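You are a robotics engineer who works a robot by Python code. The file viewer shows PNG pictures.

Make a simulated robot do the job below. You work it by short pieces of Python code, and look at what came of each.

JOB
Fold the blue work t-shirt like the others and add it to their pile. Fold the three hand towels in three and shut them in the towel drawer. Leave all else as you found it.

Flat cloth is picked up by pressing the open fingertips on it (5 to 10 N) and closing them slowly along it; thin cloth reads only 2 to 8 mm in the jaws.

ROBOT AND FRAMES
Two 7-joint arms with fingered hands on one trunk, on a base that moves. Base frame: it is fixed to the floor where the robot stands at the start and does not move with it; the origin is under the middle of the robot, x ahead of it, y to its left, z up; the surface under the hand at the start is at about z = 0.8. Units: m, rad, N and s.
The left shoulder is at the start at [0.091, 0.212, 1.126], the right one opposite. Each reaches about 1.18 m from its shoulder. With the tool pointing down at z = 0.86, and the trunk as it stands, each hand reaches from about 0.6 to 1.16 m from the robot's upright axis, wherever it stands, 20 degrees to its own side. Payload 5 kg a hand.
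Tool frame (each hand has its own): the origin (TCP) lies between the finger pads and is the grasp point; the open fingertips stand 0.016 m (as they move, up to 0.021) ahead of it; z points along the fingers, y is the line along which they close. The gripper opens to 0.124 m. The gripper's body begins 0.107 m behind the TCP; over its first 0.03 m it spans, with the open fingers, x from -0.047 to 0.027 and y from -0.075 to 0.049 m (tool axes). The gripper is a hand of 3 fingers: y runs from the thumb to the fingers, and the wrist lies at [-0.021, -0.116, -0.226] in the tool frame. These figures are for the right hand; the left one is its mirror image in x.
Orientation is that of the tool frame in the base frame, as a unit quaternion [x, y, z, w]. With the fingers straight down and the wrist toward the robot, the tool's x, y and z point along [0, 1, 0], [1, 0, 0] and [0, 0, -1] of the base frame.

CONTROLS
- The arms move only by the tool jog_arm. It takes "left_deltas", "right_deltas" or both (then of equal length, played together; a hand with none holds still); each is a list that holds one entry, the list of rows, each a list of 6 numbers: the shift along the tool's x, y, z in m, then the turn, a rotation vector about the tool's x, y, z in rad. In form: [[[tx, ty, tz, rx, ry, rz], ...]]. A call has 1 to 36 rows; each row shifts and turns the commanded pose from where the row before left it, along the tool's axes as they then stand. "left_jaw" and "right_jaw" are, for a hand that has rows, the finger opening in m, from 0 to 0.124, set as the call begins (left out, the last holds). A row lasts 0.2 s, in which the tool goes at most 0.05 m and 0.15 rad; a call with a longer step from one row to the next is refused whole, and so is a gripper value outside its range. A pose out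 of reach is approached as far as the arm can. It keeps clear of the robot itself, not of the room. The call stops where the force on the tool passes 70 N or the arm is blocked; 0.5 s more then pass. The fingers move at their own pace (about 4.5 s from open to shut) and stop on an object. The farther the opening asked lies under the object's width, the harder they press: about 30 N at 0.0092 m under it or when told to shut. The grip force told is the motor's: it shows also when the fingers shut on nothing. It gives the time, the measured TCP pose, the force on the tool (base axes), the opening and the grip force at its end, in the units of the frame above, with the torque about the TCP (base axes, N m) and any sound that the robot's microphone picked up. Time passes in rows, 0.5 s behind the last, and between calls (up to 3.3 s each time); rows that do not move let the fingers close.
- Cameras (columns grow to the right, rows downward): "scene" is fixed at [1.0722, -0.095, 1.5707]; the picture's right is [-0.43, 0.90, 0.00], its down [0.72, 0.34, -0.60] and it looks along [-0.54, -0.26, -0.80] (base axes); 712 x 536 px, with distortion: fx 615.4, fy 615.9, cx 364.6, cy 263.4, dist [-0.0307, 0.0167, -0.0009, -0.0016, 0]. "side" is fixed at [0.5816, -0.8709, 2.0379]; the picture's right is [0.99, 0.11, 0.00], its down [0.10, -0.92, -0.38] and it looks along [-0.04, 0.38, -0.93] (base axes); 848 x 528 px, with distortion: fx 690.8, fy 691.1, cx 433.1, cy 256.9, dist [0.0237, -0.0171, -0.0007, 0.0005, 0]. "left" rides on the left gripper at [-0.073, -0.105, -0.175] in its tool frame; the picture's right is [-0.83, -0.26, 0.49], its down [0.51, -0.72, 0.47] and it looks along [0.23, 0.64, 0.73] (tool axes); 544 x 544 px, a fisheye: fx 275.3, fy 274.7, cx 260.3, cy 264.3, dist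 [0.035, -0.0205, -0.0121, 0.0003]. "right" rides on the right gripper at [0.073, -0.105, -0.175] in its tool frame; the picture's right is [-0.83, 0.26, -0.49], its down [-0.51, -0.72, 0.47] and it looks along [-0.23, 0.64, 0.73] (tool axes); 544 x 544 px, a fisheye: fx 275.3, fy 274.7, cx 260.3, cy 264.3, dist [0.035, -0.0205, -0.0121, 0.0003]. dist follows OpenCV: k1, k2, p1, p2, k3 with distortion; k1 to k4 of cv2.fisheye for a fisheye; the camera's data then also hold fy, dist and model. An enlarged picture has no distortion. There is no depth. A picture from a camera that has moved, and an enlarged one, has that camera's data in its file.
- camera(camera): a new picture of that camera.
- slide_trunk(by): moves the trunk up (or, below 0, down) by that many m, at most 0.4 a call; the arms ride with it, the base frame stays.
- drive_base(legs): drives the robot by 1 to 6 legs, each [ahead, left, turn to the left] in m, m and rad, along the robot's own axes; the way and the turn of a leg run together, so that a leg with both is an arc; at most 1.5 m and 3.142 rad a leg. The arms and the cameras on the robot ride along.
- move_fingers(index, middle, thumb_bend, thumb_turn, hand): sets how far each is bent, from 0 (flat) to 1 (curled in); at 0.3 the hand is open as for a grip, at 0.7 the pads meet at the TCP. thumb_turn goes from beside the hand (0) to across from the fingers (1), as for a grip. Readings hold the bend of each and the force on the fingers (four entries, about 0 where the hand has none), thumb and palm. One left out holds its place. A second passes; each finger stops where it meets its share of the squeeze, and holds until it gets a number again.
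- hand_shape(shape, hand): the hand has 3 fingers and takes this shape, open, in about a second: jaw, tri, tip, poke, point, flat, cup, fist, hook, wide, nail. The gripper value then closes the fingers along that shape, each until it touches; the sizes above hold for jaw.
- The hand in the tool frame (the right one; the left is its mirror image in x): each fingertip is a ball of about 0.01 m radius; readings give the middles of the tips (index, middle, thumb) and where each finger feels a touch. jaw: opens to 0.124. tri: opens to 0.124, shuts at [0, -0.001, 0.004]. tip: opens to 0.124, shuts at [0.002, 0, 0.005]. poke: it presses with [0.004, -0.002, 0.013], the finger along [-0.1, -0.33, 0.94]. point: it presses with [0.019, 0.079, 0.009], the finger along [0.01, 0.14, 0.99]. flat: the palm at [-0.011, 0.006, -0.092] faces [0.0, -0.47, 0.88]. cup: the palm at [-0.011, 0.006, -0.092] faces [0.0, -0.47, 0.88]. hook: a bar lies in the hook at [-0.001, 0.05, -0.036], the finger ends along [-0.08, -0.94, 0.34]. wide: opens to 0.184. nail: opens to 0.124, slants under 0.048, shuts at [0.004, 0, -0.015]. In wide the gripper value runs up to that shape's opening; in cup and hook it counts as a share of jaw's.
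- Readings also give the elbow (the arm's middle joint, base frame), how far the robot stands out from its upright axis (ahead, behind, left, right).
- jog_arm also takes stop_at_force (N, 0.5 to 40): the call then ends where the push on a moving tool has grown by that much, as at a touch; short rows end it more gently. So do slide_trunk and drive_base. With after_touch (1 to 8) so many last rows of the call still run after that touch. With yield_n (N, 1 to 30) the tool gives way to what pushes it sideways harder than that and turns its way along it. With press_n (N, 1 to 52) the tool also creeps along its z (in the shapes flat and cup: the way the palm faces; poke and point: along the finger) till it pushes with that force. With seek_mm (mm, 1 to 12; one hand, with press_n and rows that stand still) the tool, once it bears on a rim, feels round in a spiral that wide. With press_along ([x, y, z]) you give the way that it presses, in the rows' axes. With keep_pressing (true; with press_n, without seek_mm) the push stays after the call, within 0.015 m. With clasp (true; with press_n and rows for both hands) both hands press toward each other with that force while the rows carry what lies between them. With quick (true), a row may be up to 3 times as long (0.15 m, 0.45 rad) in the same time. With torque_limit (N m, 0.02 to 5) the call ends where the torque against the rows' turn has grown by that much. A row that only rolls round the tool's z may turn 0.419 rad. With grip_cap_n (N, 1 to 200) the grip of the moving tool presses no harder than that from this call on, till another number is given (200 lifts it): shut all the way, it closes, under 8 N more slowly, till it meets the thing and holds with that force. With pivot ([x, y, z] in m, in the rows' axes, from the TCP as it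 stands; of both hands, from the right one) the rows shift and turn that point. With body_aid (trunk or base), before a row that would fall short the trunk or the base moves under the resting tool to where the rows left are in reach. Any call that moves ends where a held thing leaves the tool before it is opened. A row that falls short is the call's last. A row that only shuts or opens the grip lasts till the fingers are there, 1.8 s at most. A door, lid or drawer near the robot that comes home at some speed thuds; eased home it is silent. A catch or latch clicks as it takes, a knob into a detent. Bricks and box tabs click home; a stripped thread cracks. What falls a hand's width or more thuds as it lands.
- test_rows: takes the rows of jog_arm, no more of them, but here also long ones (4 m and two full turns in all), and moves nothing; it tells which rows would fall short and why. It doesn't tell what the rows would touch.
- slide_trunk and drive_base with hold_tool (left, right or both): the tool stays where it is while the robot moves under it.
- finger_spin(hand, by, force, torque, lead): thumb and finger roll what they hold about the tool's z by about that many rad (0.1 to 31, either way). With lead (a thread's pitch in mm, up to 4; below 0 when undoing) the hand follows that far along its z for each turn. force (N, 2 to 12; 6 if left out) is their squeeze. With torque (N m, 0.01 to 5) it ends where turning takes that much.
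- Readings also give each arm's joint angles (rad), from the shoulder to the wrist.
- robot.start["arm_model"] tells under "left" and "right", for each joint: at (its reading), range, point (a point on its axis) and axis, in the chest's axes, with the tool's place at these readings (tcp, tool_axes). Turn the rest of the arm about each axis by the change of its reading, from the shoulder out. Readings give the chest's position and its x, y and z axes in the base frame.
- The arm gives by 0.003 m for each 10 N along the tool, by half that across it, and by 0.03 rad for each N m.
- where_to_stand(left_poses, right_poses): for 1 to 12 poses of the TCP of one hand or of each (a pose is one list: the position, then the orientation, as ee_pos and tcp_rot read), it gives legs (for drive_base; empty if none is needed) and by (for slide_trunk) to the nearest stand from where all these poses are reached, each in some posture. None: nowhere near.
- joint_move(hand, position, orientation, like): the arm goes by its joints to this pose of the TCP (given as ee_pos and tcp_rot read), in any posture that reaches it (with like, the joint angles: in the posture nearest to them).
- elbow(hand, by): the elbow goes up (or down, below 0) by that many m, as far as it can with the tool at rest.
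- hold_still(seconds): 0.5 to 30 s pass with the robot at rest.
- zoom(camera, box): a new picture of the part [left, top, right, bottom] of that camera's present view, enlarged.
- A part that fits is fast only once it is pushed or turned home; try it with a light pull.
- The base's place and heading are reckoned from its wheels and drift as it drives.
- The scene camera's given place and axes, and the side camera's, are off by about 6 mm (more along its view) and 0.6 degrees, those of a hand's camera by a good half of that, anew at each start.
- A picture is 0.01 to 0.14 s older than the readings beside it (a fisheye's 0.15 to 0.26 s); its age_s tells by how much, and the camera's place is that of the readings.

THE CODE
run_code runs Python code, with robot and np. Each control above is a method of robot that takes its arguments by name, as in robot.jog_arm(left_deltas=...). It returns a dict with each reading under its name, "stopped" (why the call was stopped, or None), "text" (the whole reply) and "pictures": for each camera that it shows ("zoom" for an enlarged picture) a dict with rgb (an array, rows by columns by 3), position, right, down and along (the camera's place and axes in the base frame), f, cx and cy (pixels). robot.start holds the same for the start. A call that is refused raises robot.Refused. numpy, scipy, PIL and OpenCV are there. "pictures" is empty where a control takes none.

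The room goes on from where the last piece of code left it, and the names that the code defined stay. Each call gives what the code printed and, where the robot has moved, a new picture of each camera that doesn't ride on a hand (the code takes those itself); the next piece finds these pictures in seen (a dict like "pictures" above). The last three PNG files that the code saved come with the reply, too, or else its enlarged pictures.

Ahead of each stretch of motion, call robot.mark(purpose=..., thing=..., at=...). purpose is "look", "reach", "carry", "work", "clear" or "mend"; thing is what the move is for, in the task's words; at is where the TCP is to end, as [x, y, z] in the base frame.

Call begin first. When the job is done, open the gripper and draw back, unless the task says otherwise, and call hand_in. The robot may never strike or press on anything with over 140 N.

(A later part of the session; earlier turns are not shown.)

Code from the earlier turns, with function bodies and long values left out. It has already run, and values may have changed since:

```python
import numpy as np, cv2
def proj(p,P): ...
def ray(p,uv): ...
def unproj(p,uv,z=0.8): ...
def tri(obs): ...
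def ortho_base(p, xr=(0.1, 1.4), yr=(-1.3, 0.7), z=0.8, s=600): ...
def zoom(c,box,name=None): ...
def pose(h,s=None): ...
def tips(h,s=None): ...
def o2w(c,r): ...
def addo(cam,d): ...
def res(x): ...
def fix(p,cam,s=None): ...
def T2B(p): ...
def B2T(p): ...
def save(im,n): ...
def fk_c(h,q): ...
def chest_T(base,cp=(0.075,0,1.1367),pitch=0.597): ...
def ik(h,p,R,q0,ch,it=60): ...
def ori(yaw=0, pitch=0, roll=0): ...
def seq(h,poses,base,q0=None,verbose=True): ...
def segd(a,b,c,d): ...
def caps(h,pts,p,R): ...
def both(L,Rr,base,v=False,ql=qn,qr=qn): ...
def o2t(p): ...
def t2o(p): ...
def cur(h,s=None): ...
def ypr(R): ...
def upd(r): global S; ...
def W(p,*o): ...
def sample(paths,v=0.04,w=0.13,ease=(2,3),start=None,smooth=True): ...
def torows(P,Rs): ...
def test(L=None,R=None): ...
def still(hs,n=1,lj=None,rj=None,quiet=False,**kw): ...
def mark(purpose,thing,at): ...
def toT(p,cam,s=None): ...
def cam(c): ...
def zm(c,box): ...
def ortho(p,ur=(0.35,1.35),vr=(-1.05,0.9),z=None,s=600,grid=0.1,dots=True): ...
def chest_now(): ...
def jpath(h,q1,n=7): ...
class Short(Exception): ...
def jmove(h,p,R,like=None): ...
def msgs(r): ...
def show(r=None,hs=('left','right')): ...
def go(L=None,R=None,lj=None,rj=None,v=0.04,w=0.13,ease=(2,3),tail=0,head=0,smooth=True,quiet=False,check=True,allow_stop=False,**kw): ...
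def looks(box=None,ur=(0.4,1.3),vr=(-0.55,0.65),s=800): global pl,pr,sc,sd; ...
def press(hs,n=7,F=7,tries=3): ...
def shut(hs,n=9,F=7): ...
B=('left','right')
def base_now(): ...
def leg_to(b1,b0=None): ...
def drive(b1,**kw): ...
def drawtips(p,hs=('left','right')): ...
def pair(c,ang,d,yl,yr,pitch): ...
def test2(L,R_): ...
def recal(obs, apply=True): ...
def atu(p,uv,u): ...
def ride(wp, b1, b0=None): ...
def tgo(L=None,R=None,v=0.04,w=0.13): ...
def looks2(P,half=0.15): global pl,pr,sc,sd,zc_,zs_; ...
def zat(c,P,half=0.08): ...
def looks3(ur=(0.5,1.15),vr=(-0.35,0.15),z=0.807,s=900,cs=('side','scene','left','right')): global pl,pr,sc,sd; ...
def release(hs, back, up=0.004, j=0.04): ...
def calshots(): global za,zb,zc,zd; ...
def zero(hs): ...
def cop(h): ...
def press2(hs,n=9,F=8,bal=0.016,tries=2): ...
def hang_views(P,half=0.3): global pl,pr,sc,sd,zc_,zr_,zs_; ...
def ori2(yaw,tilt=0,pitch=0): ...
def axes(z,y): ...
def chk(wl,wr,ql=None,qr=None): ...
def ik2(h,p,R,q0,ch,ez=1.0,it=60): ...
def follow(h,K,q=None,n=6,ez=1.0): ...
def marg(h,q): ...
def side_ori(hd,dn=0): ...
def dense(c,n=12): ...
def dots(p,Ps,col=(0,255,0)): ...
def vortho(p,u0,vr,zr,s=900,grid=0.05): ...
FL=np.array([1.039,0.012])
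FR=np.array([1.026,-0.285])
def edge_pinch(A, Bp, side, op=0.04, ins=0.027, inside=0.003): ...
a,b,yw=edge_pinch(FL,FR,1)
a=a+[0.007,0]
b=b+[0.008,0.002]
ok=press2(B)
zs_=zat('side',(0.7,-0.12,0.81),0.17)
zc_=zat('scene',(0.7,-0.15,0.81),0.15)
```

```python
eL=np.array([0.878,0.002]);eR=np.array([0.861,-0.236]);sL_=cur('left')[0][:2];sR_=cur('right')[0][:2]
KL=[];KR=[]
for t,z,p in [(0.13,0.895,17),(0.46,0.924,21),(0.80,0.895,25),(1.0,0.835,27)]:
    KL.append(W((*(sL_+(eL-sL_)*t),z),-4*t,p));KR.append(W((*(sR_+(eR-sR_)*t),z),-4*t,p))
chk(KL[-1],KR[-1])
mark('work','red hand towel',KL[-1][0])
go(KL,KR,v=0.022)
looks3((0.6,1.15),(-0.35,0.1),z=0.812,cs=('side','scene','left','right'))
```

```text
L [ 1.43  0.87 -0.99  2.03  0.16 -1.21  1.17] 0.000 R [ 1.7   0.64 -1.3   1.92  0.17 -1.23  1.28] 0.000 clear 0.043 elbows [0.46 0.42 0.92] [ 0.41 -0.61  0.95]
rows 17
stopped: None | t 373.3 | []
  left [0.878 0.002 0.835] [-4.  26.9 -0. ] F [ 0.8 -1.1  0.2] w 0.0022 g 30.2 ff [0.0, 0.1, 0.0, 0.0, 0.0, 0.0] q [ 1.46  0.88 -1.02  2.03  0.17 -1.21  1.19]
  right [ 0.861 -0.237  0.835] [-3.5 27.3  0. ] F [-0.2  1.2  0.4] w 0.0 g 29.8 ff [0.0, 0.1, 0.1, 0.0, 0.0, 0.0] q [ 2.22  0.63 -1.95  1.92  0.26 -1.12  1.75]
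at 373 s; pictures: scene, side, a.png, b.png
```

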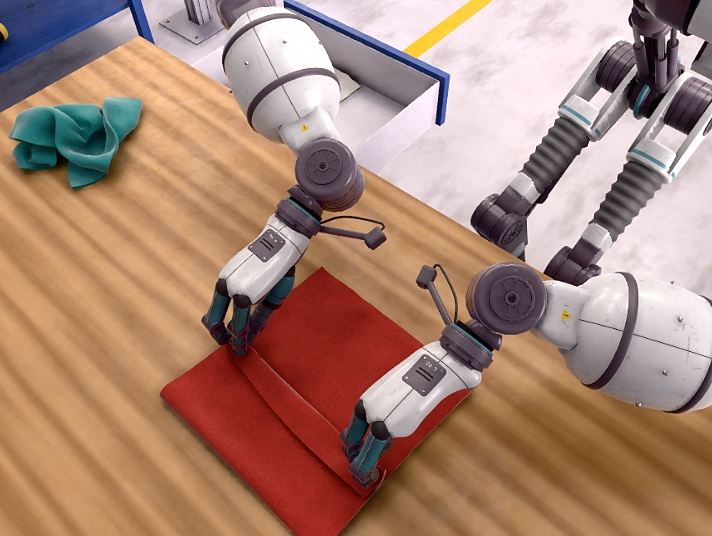

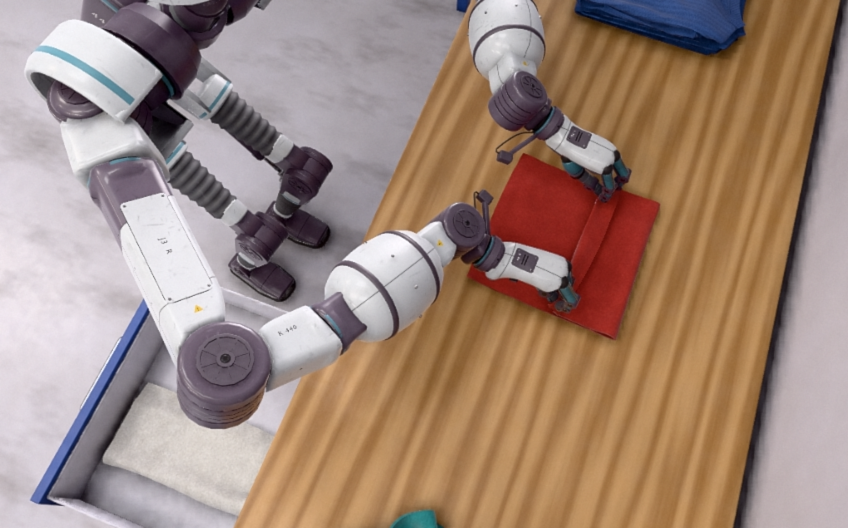

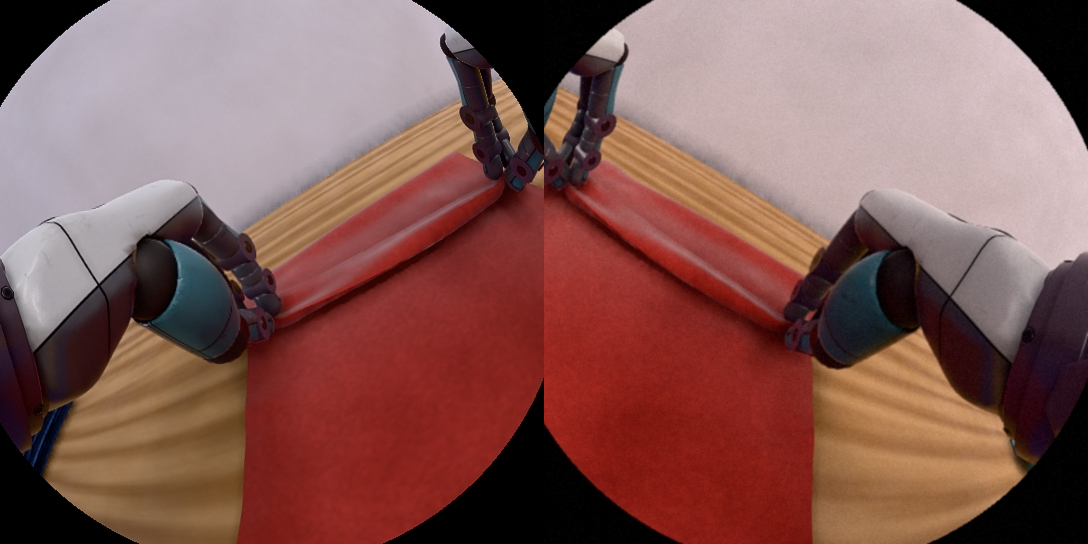

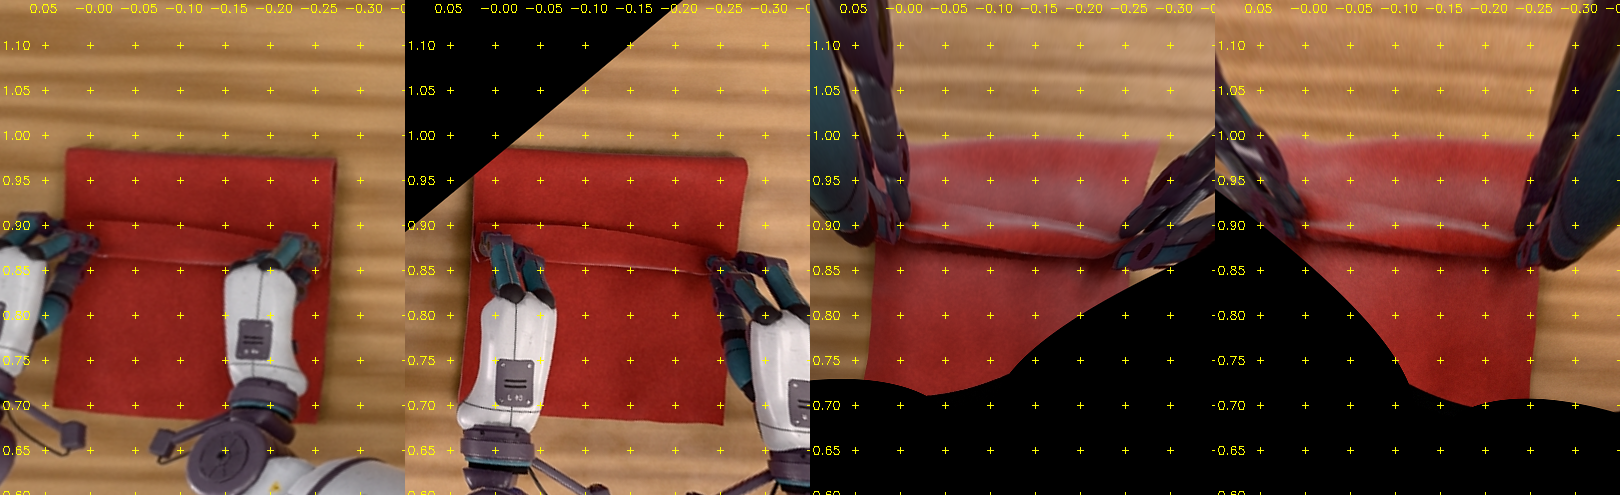

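```python
nn=np.array([0.9976,-0.07,0])
eL=np.array([0.919,-0.001,0]);eR=np.array([0.891,-0.238,0])
def both_at(d,z,p,yaw=-4): return W(eL+nn*d+[0,0,z],yaw,p),W(eR+nn*d+[0,0,z],yaw,p)
K=[both_at(*k) for k in [(0.015,0.878,24),(0.082,0.895,20),(0.04,0.878,16),(0.0,0.836,10)]]
mark('work','red hand towel',K[-1][0][0])
go([k[0] for k in K],[k[1] for k in K],v=0.018)
looks3((0.6,1.15),(-0.35,0.1),z=0.812,cs=('side','scene'))
```

```text
rows 16
stopped: None | t 376.9 | []
  left [ 0.919 -0.001  0.836] [-4.2 10.2 -0.3] F [ 0.3 -1.1  0. ] w 0.0022 g 30.0 ff [0.1, 0.0, 0.0, 0.0, 0.0, 0.0] q [ 1.63  0.79 -1.03  1.8   0.57 -1.29  0.98]
  right [ 0.891 -0.238  0.836] [-4.4 10.1 -0.1] F [0.4 1.7 1.1] w 0.0 g 30.1 ff [0.0, 0.0, 0.1, 0.0, 0.1, 0.0] q [ 2.31  0.54 -1.96  1.72  0.77 -0.99  1.48]
at 377 s; pictures: scene, side, a.png, b.png
```

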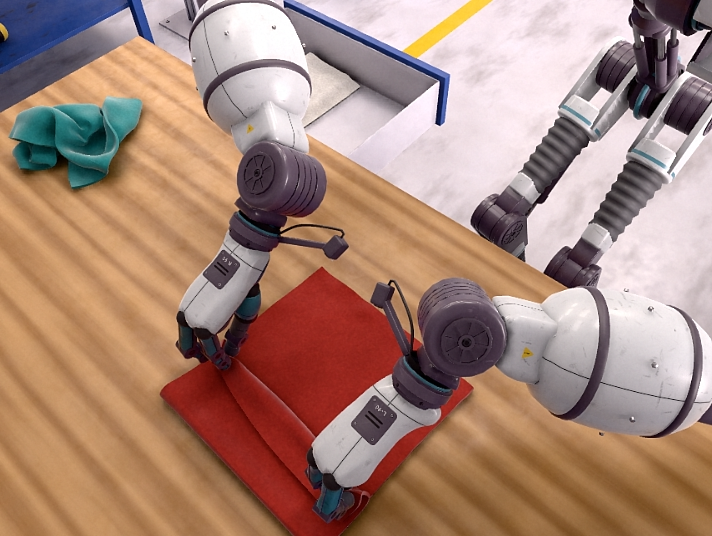

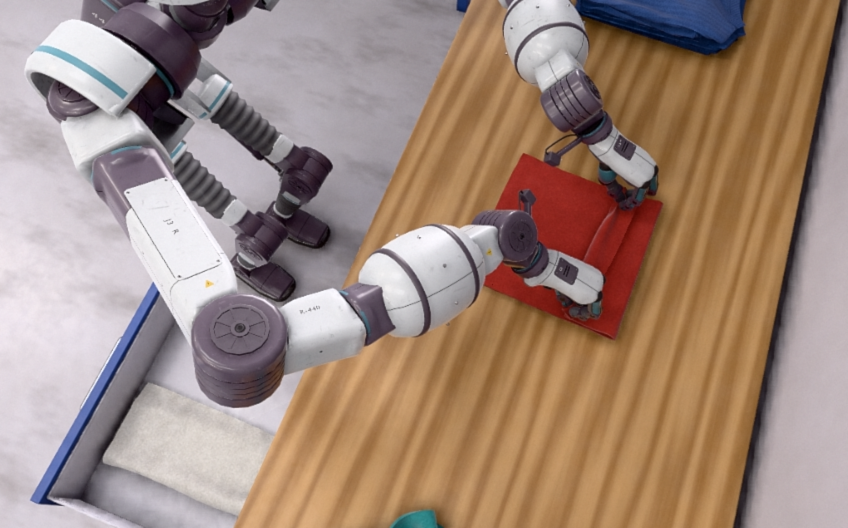

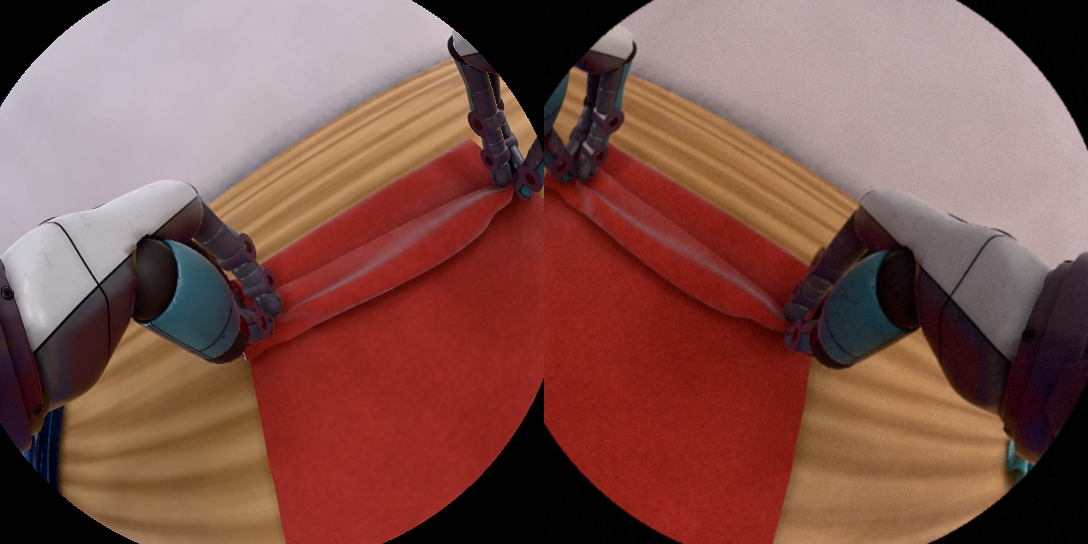

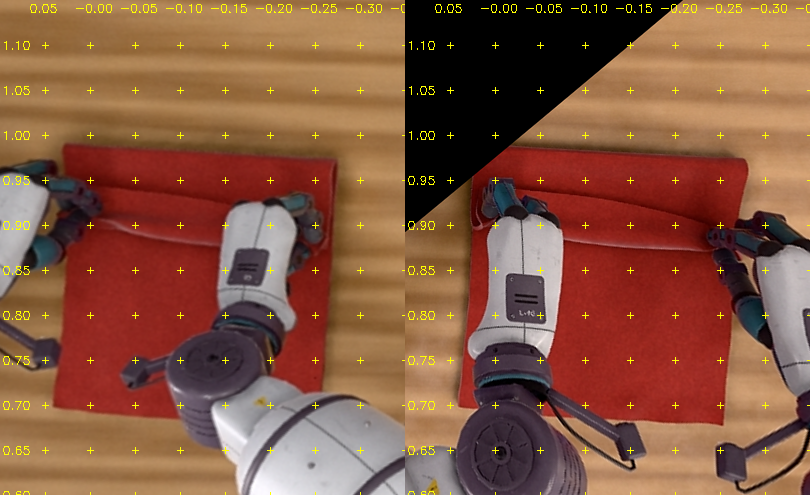

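```python
eL=np.array([0.916,-0.001,0]);eR=np.array([0.894,-0.238,0])
K=[both_at(*k) for k in [(0.03,0.90,14),(0.105,0.924,18),(0.165,0.892,20),(0.115,0.880,22),(0.05,0.870,18),(0.0,0.836,10)]]
mark('mend','red hand towel',K[-1][0][0])
go([k[0] for k in K],[k[1] for k in K],v=0.022)
looks3((0.6,1.15),(-0.35,0.1),z=0.812,cs=('side','scene'))
```

```text
rows 21
stopped: None | t 381.5 | []
  left [ 0.916 -0.     0.836] [-4.   9.8  0.1] F [ 0.5 -0.6 -0.3] w 0.0022 g 29.7 ff [0.0, 0.1, 0.1, 0.0, 0.0, 0.0] q [ 1.62  0.79 -1.02  1.81  0.56 -1.31  0.98]
  right [ 0.893 -0.238  0.836] [-4.1  9.6  0.1] F [0.3 1.2 0.4] w 0.0 g 30.4 ff [0.0, 0.1, 0.0, 0.0, 0.0, 0.1] q [ 2.31  0.54 -1.94  1.71  0.79 -0.98  1.45]
at 381 s; pictures: scene, side, a.png, b.png
```

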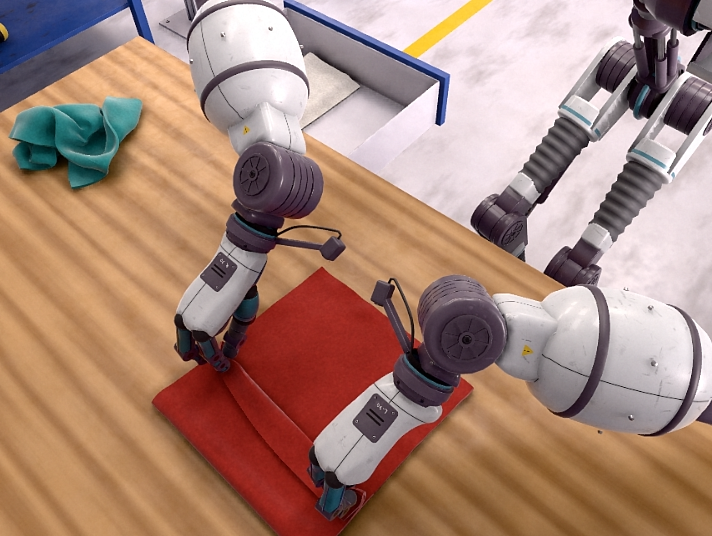

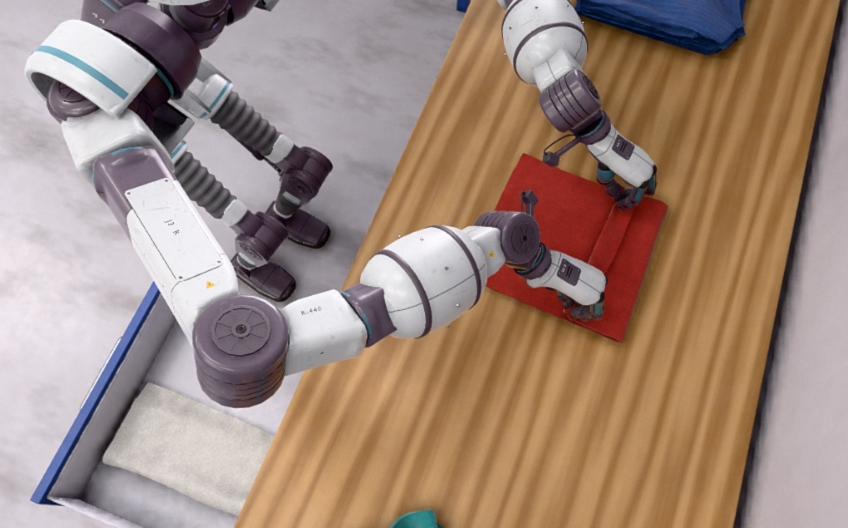

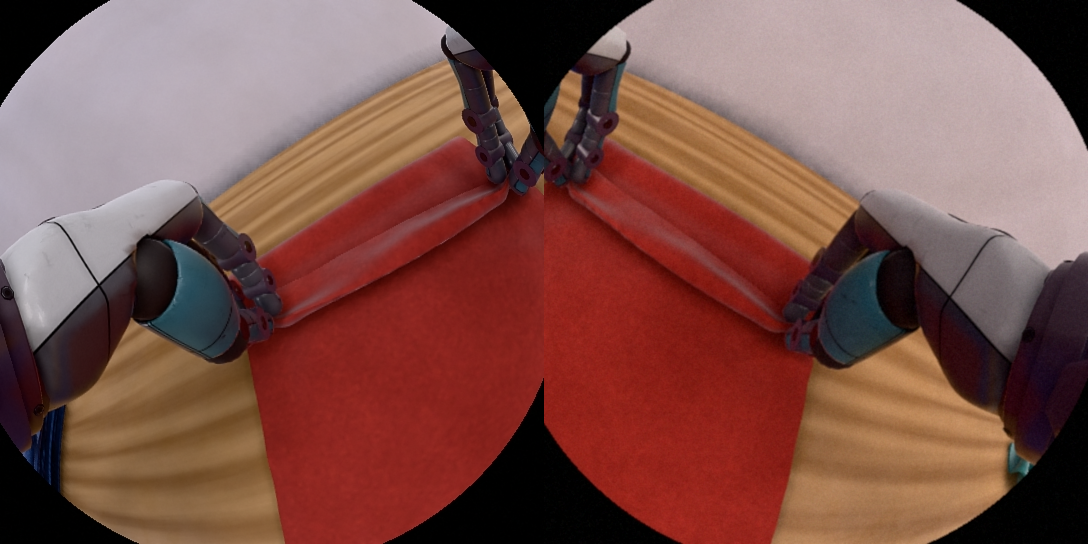

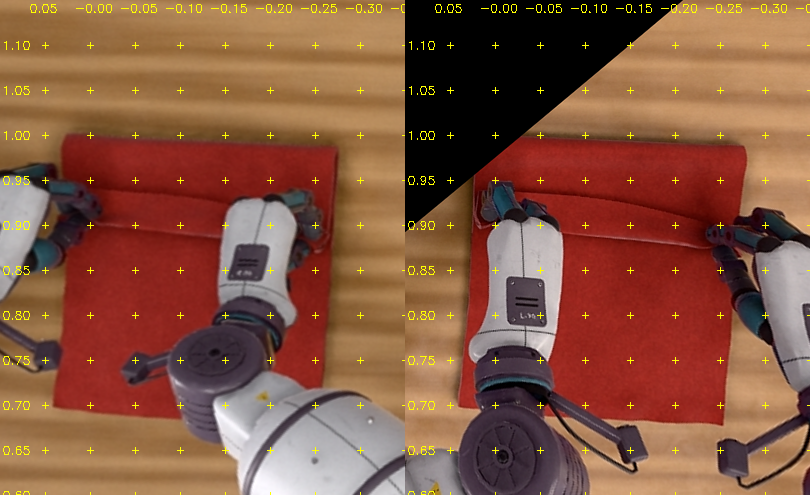

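```python
K=[both_at(*k) for k in [(-0.022,0.833,-2),(-0.06,0.832,-6),(-0.10,0.833,-6)]]
mark('work','red hand towel',K[-1][0][0])
go([k[0] for k in K],[k[1] for k in K],lj=0.034,rj=0.034,v=0.0075,ease=(1,0),head=1,quiet=True)
show()
looks3((0.6,1.15),(-0.35,0.1),z=0.812,cs=('side','scene'))
```

```text
left [0.816 0.006 0.833] [-4.  -5.6 -0.1] F [0.9 0.2 0.4] w 0.0335 g 0.1 ff [0.1, 0.0, 0.0, 0.0, 0.0, 0.0] q [ 1.63  0.84 -1.    1.94  0.82 -1.53  0.99]
  right [ 0.795 -0.231  0.834] [-3.8 -6.   0.1] F [0.3 0.3 0.8] w 0.0346 g 0.1 ff [0.0, 0.1, 0.1, 0.1, 0.1, 0.0] q [ 2.37  0.59 -1.95  1.83  1.12 -1.09  1.34]
at 386 s; pictures: scene, side, a.png, b.png
```

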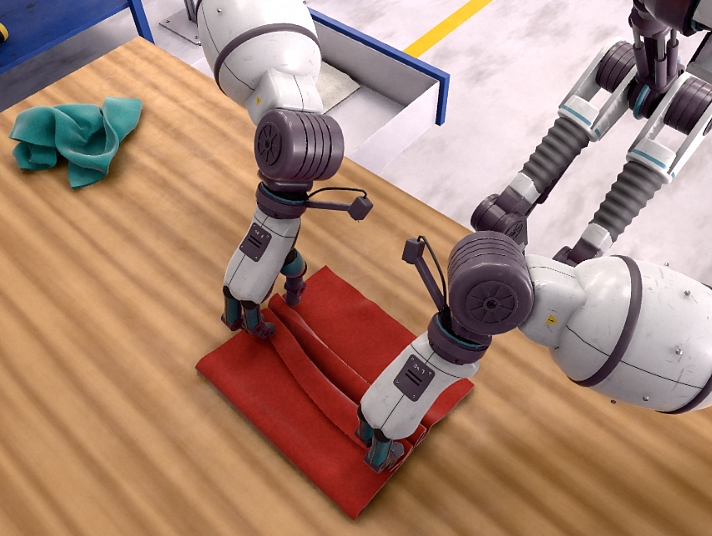

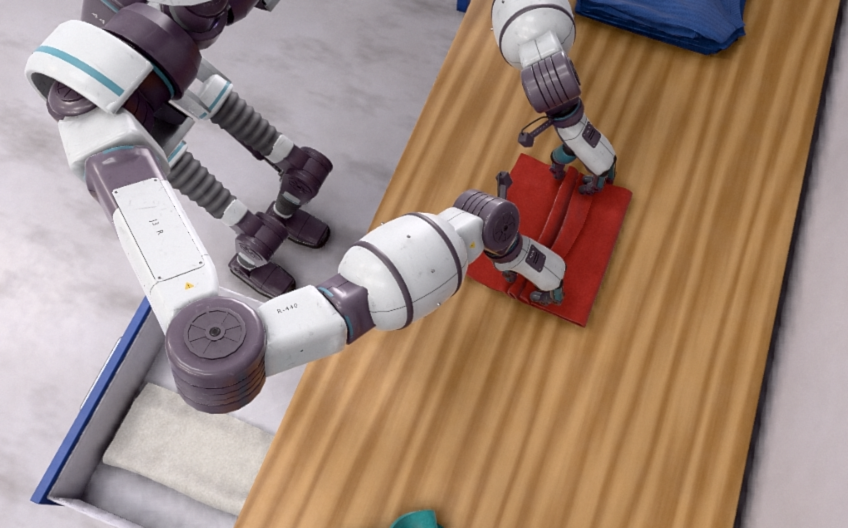

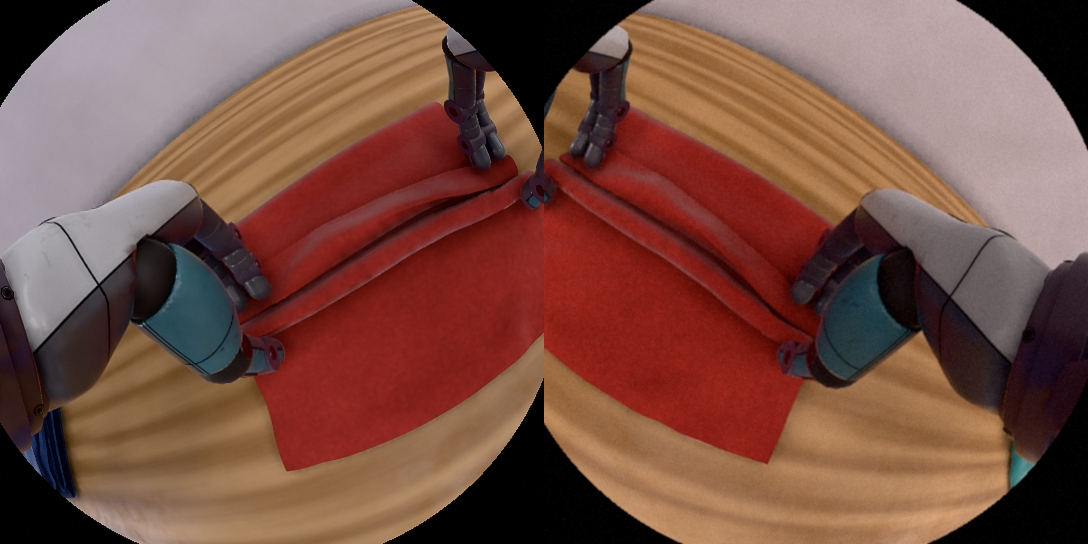

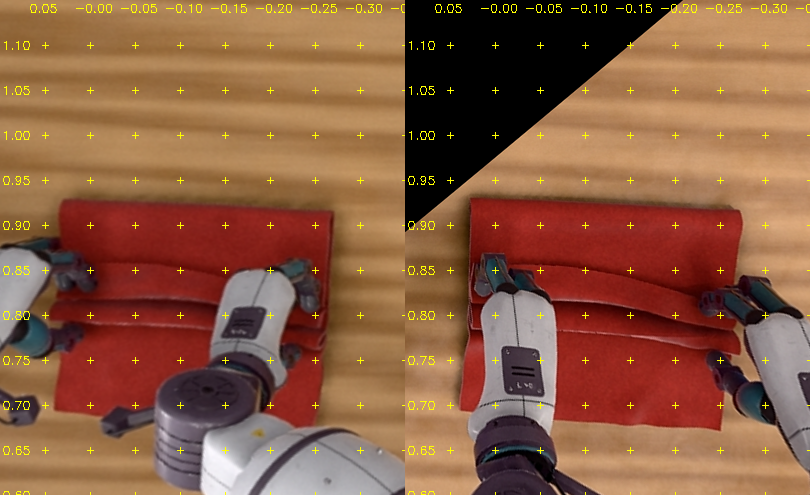

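```python
F1L=np.array([0.935,0.033]);F1R=np.array([0.922,-0.268])
a,b,yw=edge_pinch(F1L,F1R,1,op=0.041,ins=0.035,inside=-0.012);print(a,b,yw)
pL_,pR_=cur('left')[0],cur('right')[0]
mark('mend','red hand towel',(*a,0.824))
go([W(pL_+[0.002,0,0.035],-4,-5),W((a[0]-0.035,a[1],0.875),yw,-4),W((*a,0.85),yw,-4)],[W(pR_+[0.002,0,0.035],-4,-5),W((b[0]-0.035,b[1],0.875),yw,-4),W((*b,0.85),yw,-4)],lj=0.041,rj=0.041,v=0.02)
looks3((0.62,1.05),(-0.33,0.08),z=0.814)
```

```text
[ 0.9145 -0.0011] [ 0.9045 -0.2322] -2.47303164808765
rows 11
stopped: None | t 388.3 | []
  left [ 0.915 -0.001  0.849] [-2.7 -4.6  0.1] F [0.5 0.5 0.2] w 0.0397 g 0.0 ff [0.0, 0.0, 0.0, 0.0, 0.0, 0.0] q [ 1.72  0.72 -1.01  1.66  0.81 -1.48  0.86]
  right [ 0.904 -0.232  0.85 ] [-2.5 -4.  -0.3] F [0.1 0.5 0.3] w 0.0408 g 0.1 ff [0.1, 0.0, 0.0, 0.0, 0.0, 0.0] q [ 2.34  0.47 -1.91  1.52  1.21 -1.01  1.12]
at 388 s; pictures: scene, side, a.png, b.png
```

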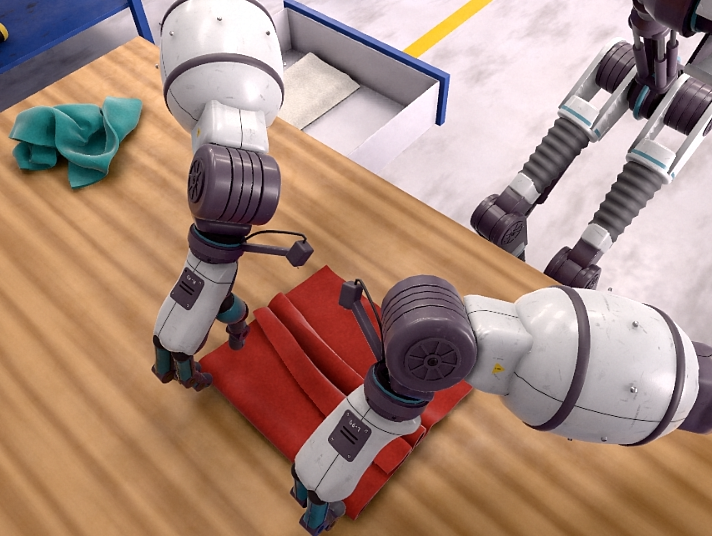

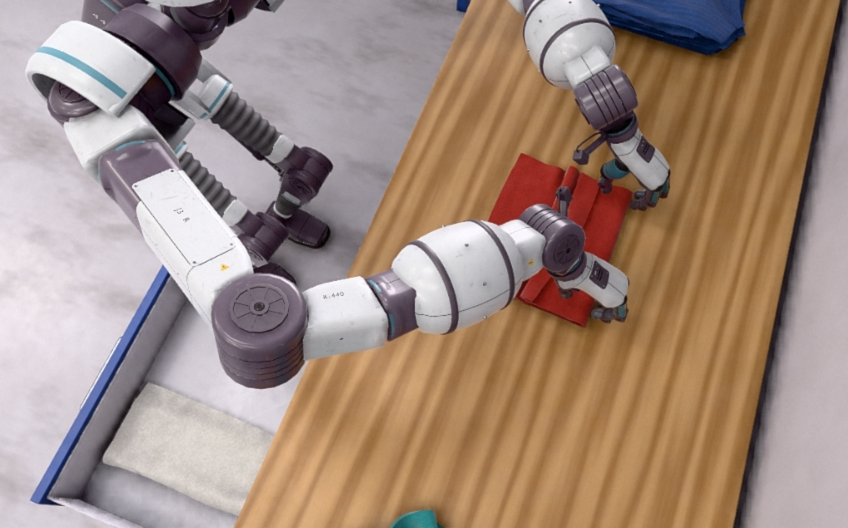

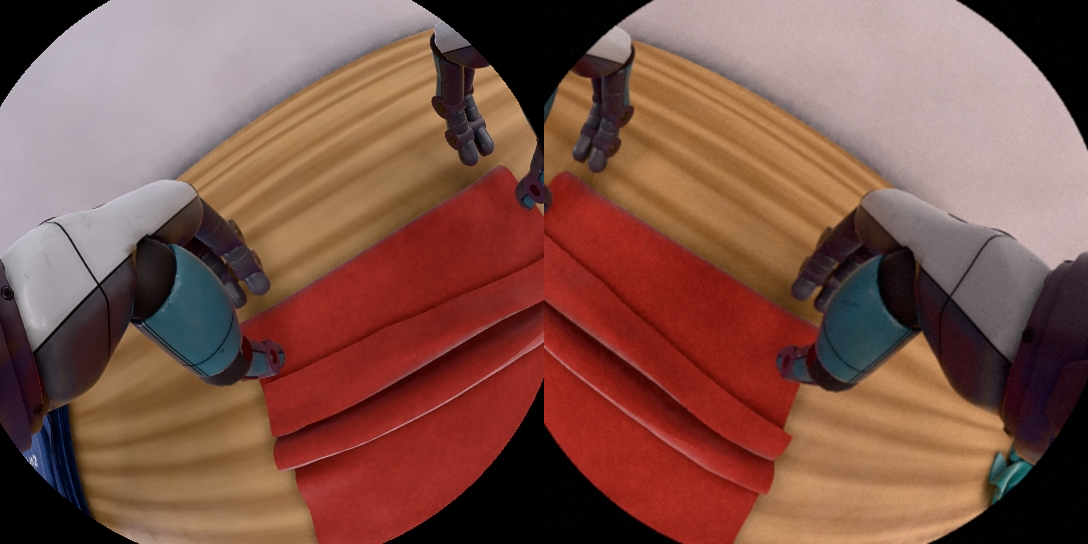

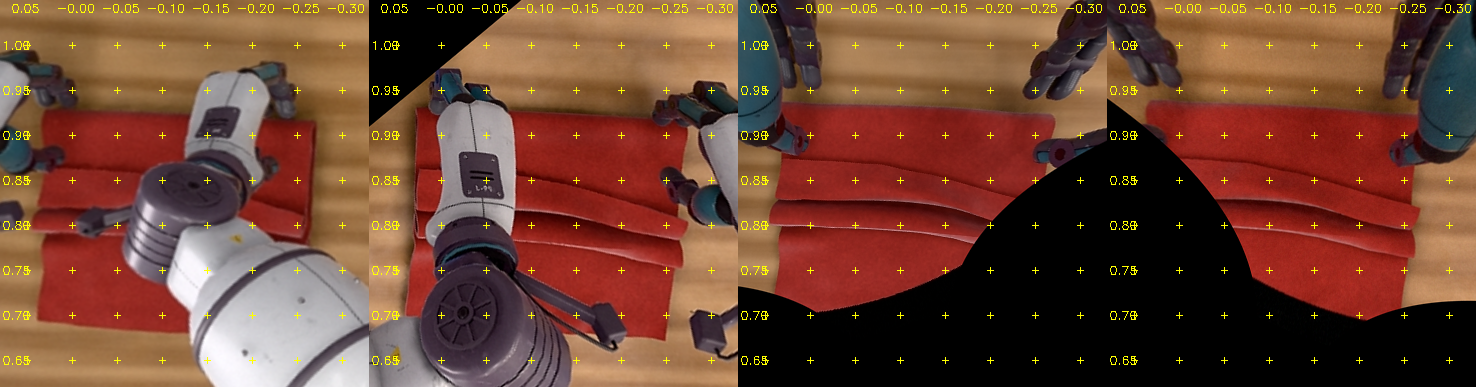

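```python
a=a+[0.001,0];b=b+[0.002,0]
go([W((*a,0.831),yw,-4)],[W((*b,0.831),yw,-4)],v=0.015,tail=2,quiet=True)
ok=press2(B);print(ok)
if ok: shut(B)
looks2((*((a+b)/2),0.82),0.16)
```

```text
stopped: None | t 391.8 | []
  left [ 0.915 -0.002  0.82 ] [-2.3 -3.5 -0.2] F [2.4 1.7 7.1] w 0.0424 g 0.0 ff [3.9, 0.0, 0.0, 0.0, 0.1, 0.0] q [ 1.68  0.72 -1.03  1.66  0.77 -1.43  0.89]
  right [ 0.906 -0.232  0.82 ] [-2.5 -3.9  0.2] F [ 1.  -0.8  7.9] w 0.04 g 0.0 ff [4.4, 0.0, 0.0, 0.1, 0.0, 0.0] q [ 2.3   0.46 -1.92  1.5   1.17 -0.98  1.13]
  centre of pressure (x,y,F) {'left': array([-0.009,  0.002,  7.407]), 'right': array([0.007, 0.002, 7.461])}
True
stopped: None | t 395.7 | []
  left [ 0.913 -0.003  0.821] [-2.3 -4.  -0.3] F [-1.4 -1.4  6.8] w 0.0 g 30.0 ff [0.0, 0.1, 0.0, 0.1, 0.0, 0.1] q [ 1.68  0.72 -1.02  1.66  0.78 -1.43  0.89]
  right [ 0.904 -0.232  0.821] [-2.5 -4.2  0.1] F [0.4 1.4 6.7] w 0.0 g 29.9 ff [0.1, 0.1, 0.1, 0.1, 0.0, 0.0] q [ 2.29  0.46 -1.91  1.5   1.18 -0.98  1.13]
at 396 s; pictures: scene, side, a.png, b.png, c.png
```

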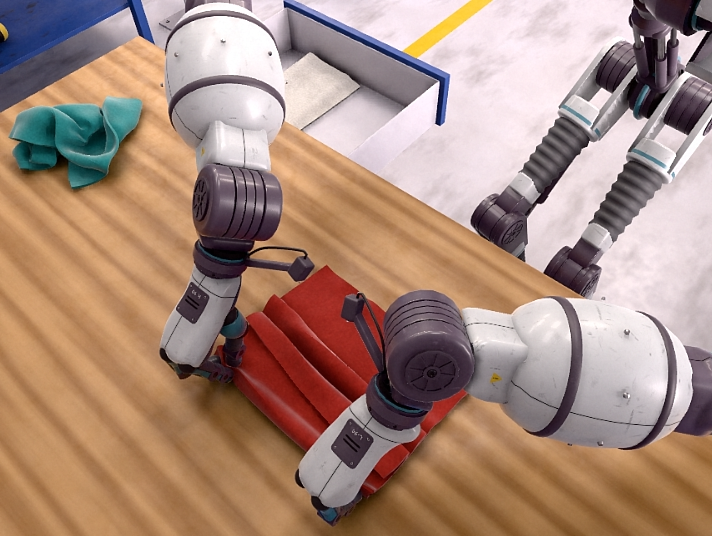

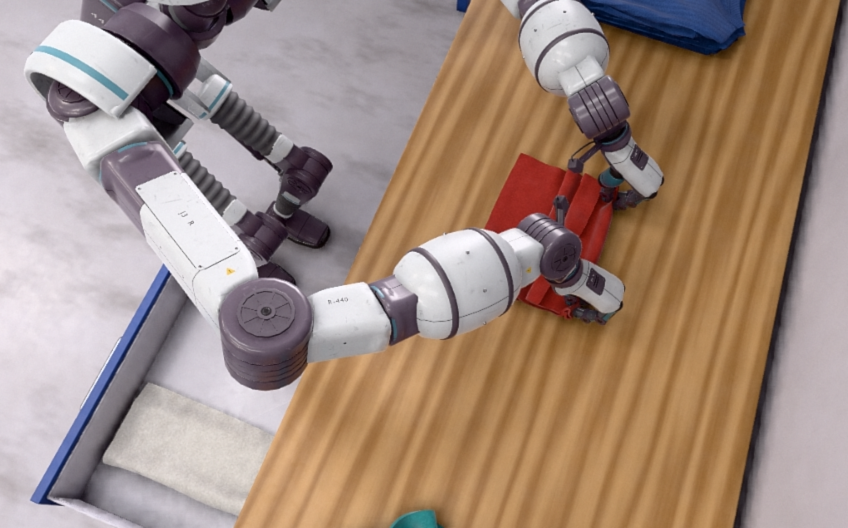

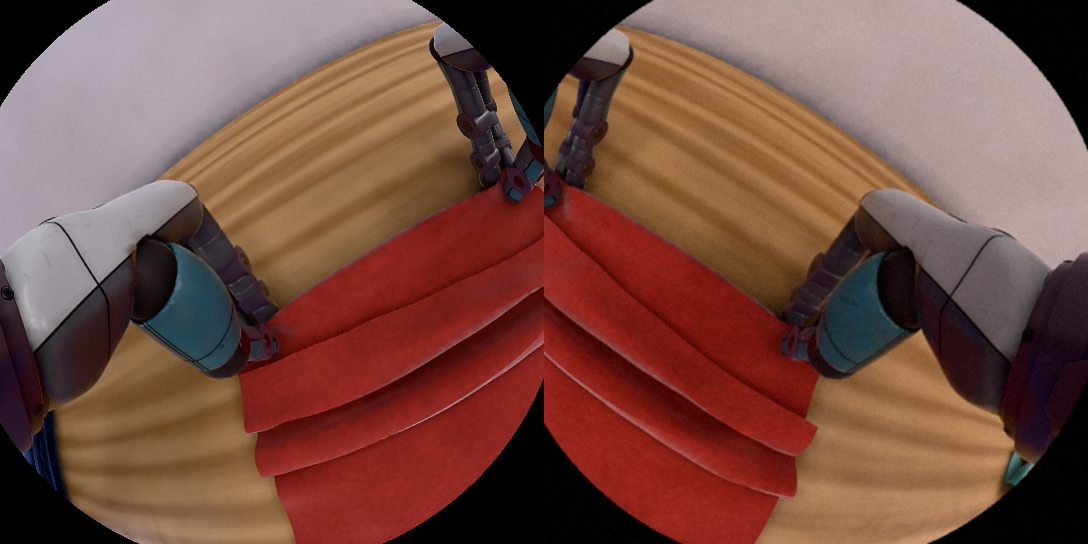

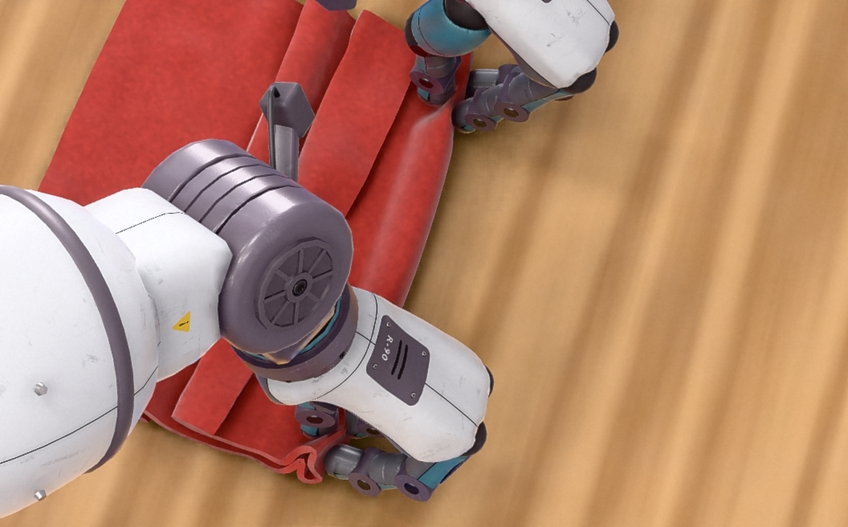

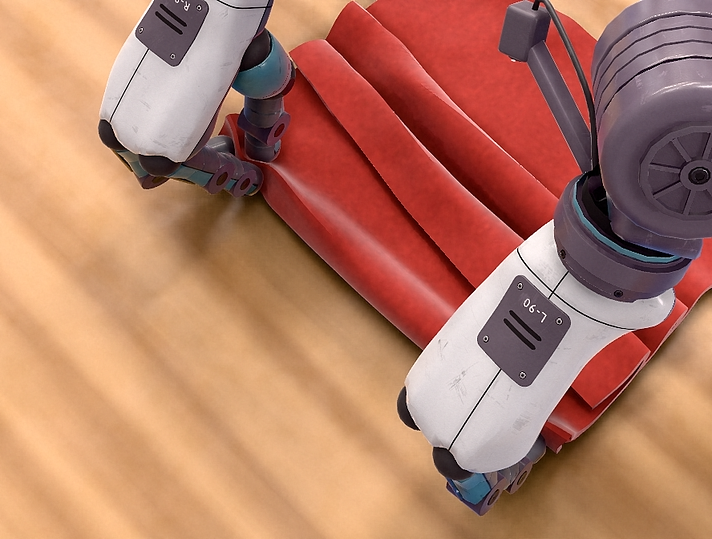

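```python
pL_,pR_=cur('left')[0],cur('right')[0]
mark('mend','red hand towel',pL_+[0.015,0,0.18])
go([W(pL_+[0.003,0,0.05],-2.5,-2),W(pL_+[0.015,0,0.18],-2.5,6)],[W(pR_+[0.003,0,0.05],-2.5,-2),W(pR_+[0.015,0,0.18],-2.5,6)],v=0.025)
looks3((0.62,1.05),(-0.33,0.08),z=0.808,cs=('side','scene'))
zs_=zat('side',(0.88,-0.22,0.9),0.15);zc_=zat('scene',(0.85,0.0,0.88),0.15);save(np.hstack([zs_['rgb'],cv2.resize(zc_['rgb'],(700,zs_['rgb'].shape[0]))]),'c.png')
```

```text
rows 10
stopped: None | t 398.2 | []
  left [ 0.929 -0.002  0.997] [-2.4  6.1  0.1] F [ 0.5 -0.4 -0.6] w 0.0 g 30.1 ff [0.1, 0.0, 0.0, 0.0, 0.0, 0.0] q [ 1.86  0.73 -0.96  1.74  0.78 -1.54  0.87]
  right [ 0.92  -0.232  0.996] [-2.6  6.  -0. ] F [-0.   1.  -0.1] w 0.0 g 30.1 ff [0.1, 0.0, 0.0, 0.0, 0.0, 0.0] q [ 2.48  0.51 -1.83  1.59  1.16 -1.06  1.14]
at 399 s; pictures: scene, side, a.png, b.png, c.png
```

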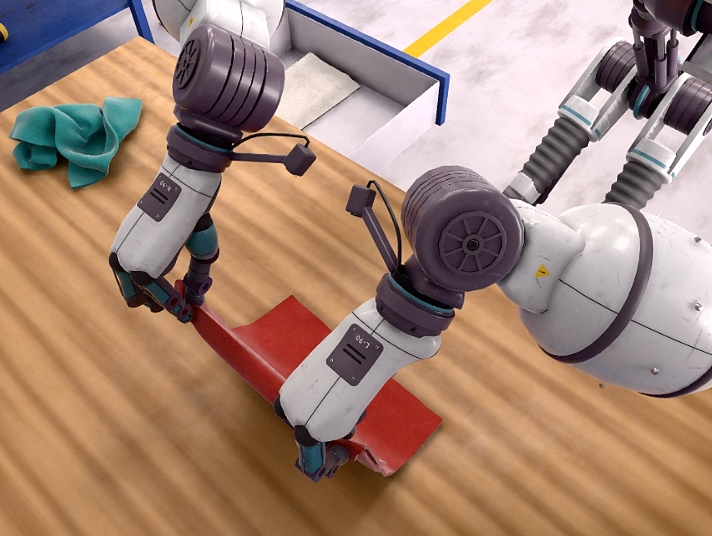

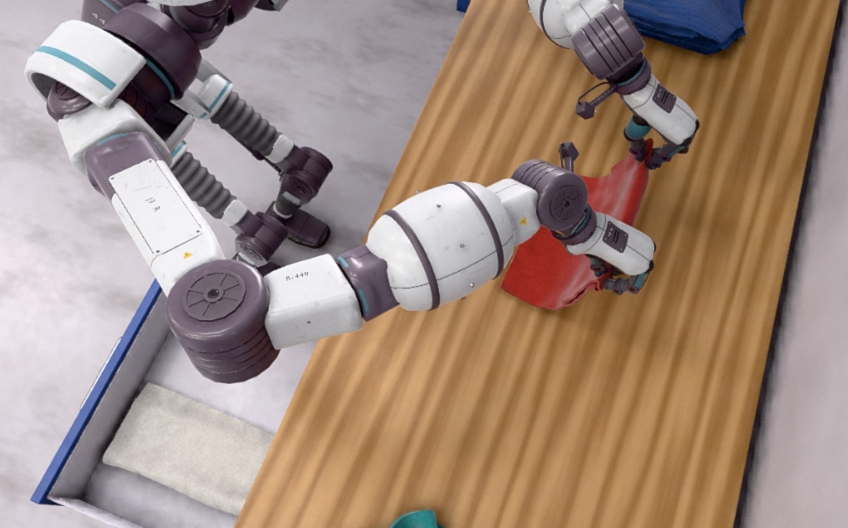

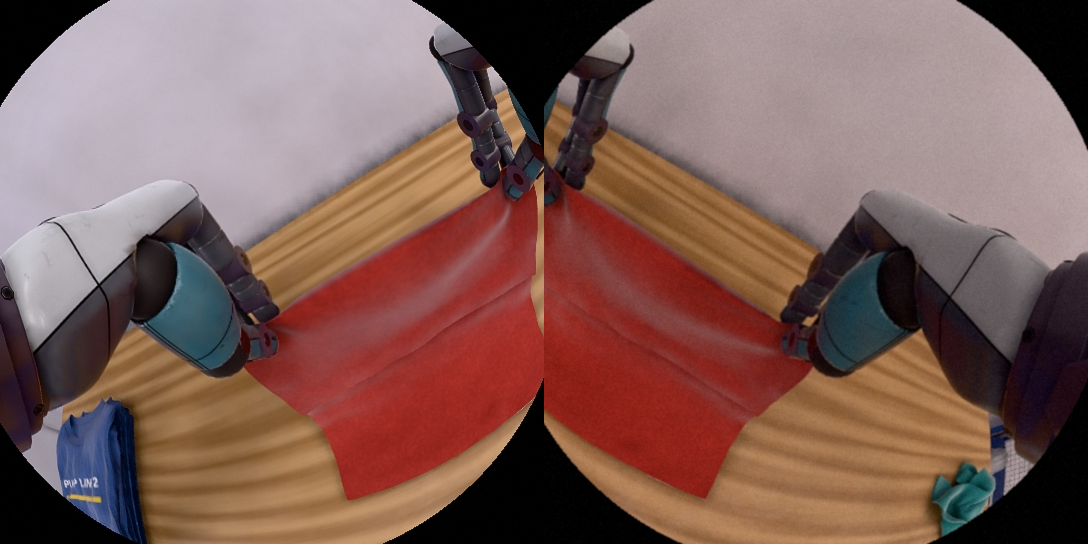

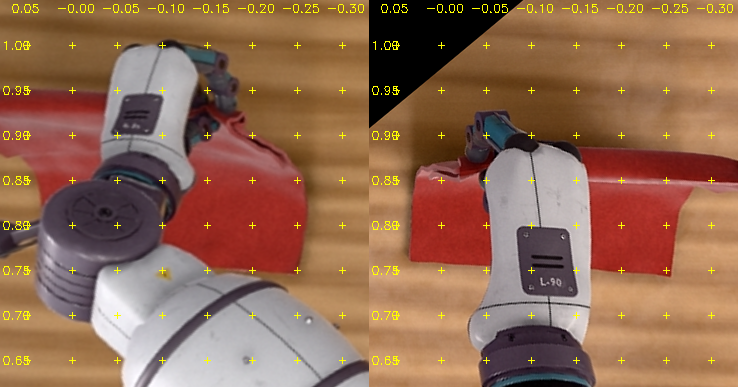

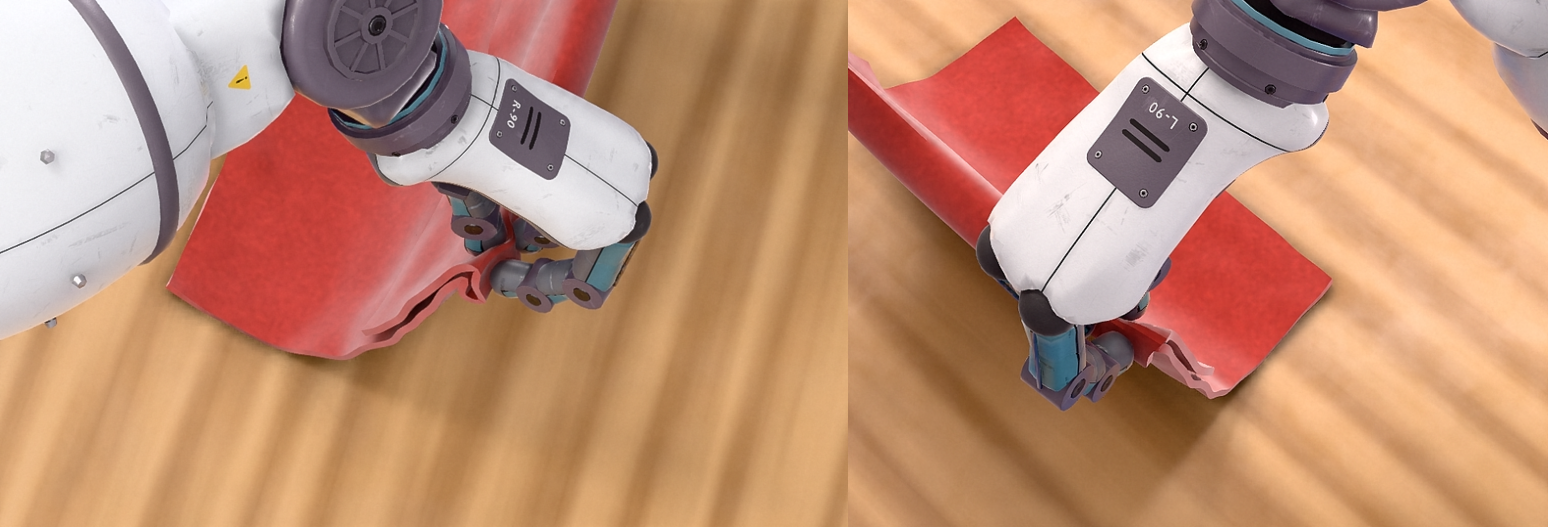

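```python
nn=np.array([0.9983,-0.0576,0]);eL=np.array([0.802,0.0055,0]);eR=np.array([0.788,-0.2245,0])
K=[both_at(*k,yaw=-3.3) for k in [(0.16,0.95,10),(0.178,0.915,14),(0.13,0.90,18),(0.06,0.886,20),(0.0,0.841,20)]]
chk(*K[-1])
mark('work','red hand towel',K[-1][0][0])
go([k[0] for k in K],[k[1] for k in K],v=0.022)
looks3((0.68,1.02),(-0.33,0.08),z=0.814,cs=('side','scene'))
zs_=zat('side',(0.83,-0.2,0.82),0.11);zc_=zat('scene',(0.83,-0.02,0.82),0.11);save(np.hstack([zs_['rgb'],cv2.resize(zc_['rgb'],(700,zs_['rgb'].shape[0]))]),'c.png')
```

```text
L [ 1.53  0.95 -1.09  2.19  0.31 -1.37  1.25] 0.000 R [ 1.76  0.7  -1.36  2.08  0.33 -1.36  1.31] 0.000 clear 0.034 elbows [0.46 0.45 0.96] [ 0.41 -0.63  0.98]
rows 16
stopped: None | t 402.3 | []
  left [0.802 0.005 0.841] [-3.2 20.2 -0.2] F [ 1.1 -1.   0.2] w 0.0 g 29.8 ff [0.1, 0.0, 0.0, 0.0, 0.0, 0.0] q [ 1.47  0.94 -1.03  2.19  0.3  -1.37  1.21]
  right [ 0.789 -0.225  0.842] [-3.1 20.2  0.1] F [0.6 1.3 2.8] w 0.0 g 29.4 ff [0.2, 0.1, 0.0, 0.0, 0.0, 0.0] q [ 2.26  0.66 -1.94  2.08  0.42 -1.2   1.71]
at 402 s; pictures: scene, side, a.png, b.png, c.png
```

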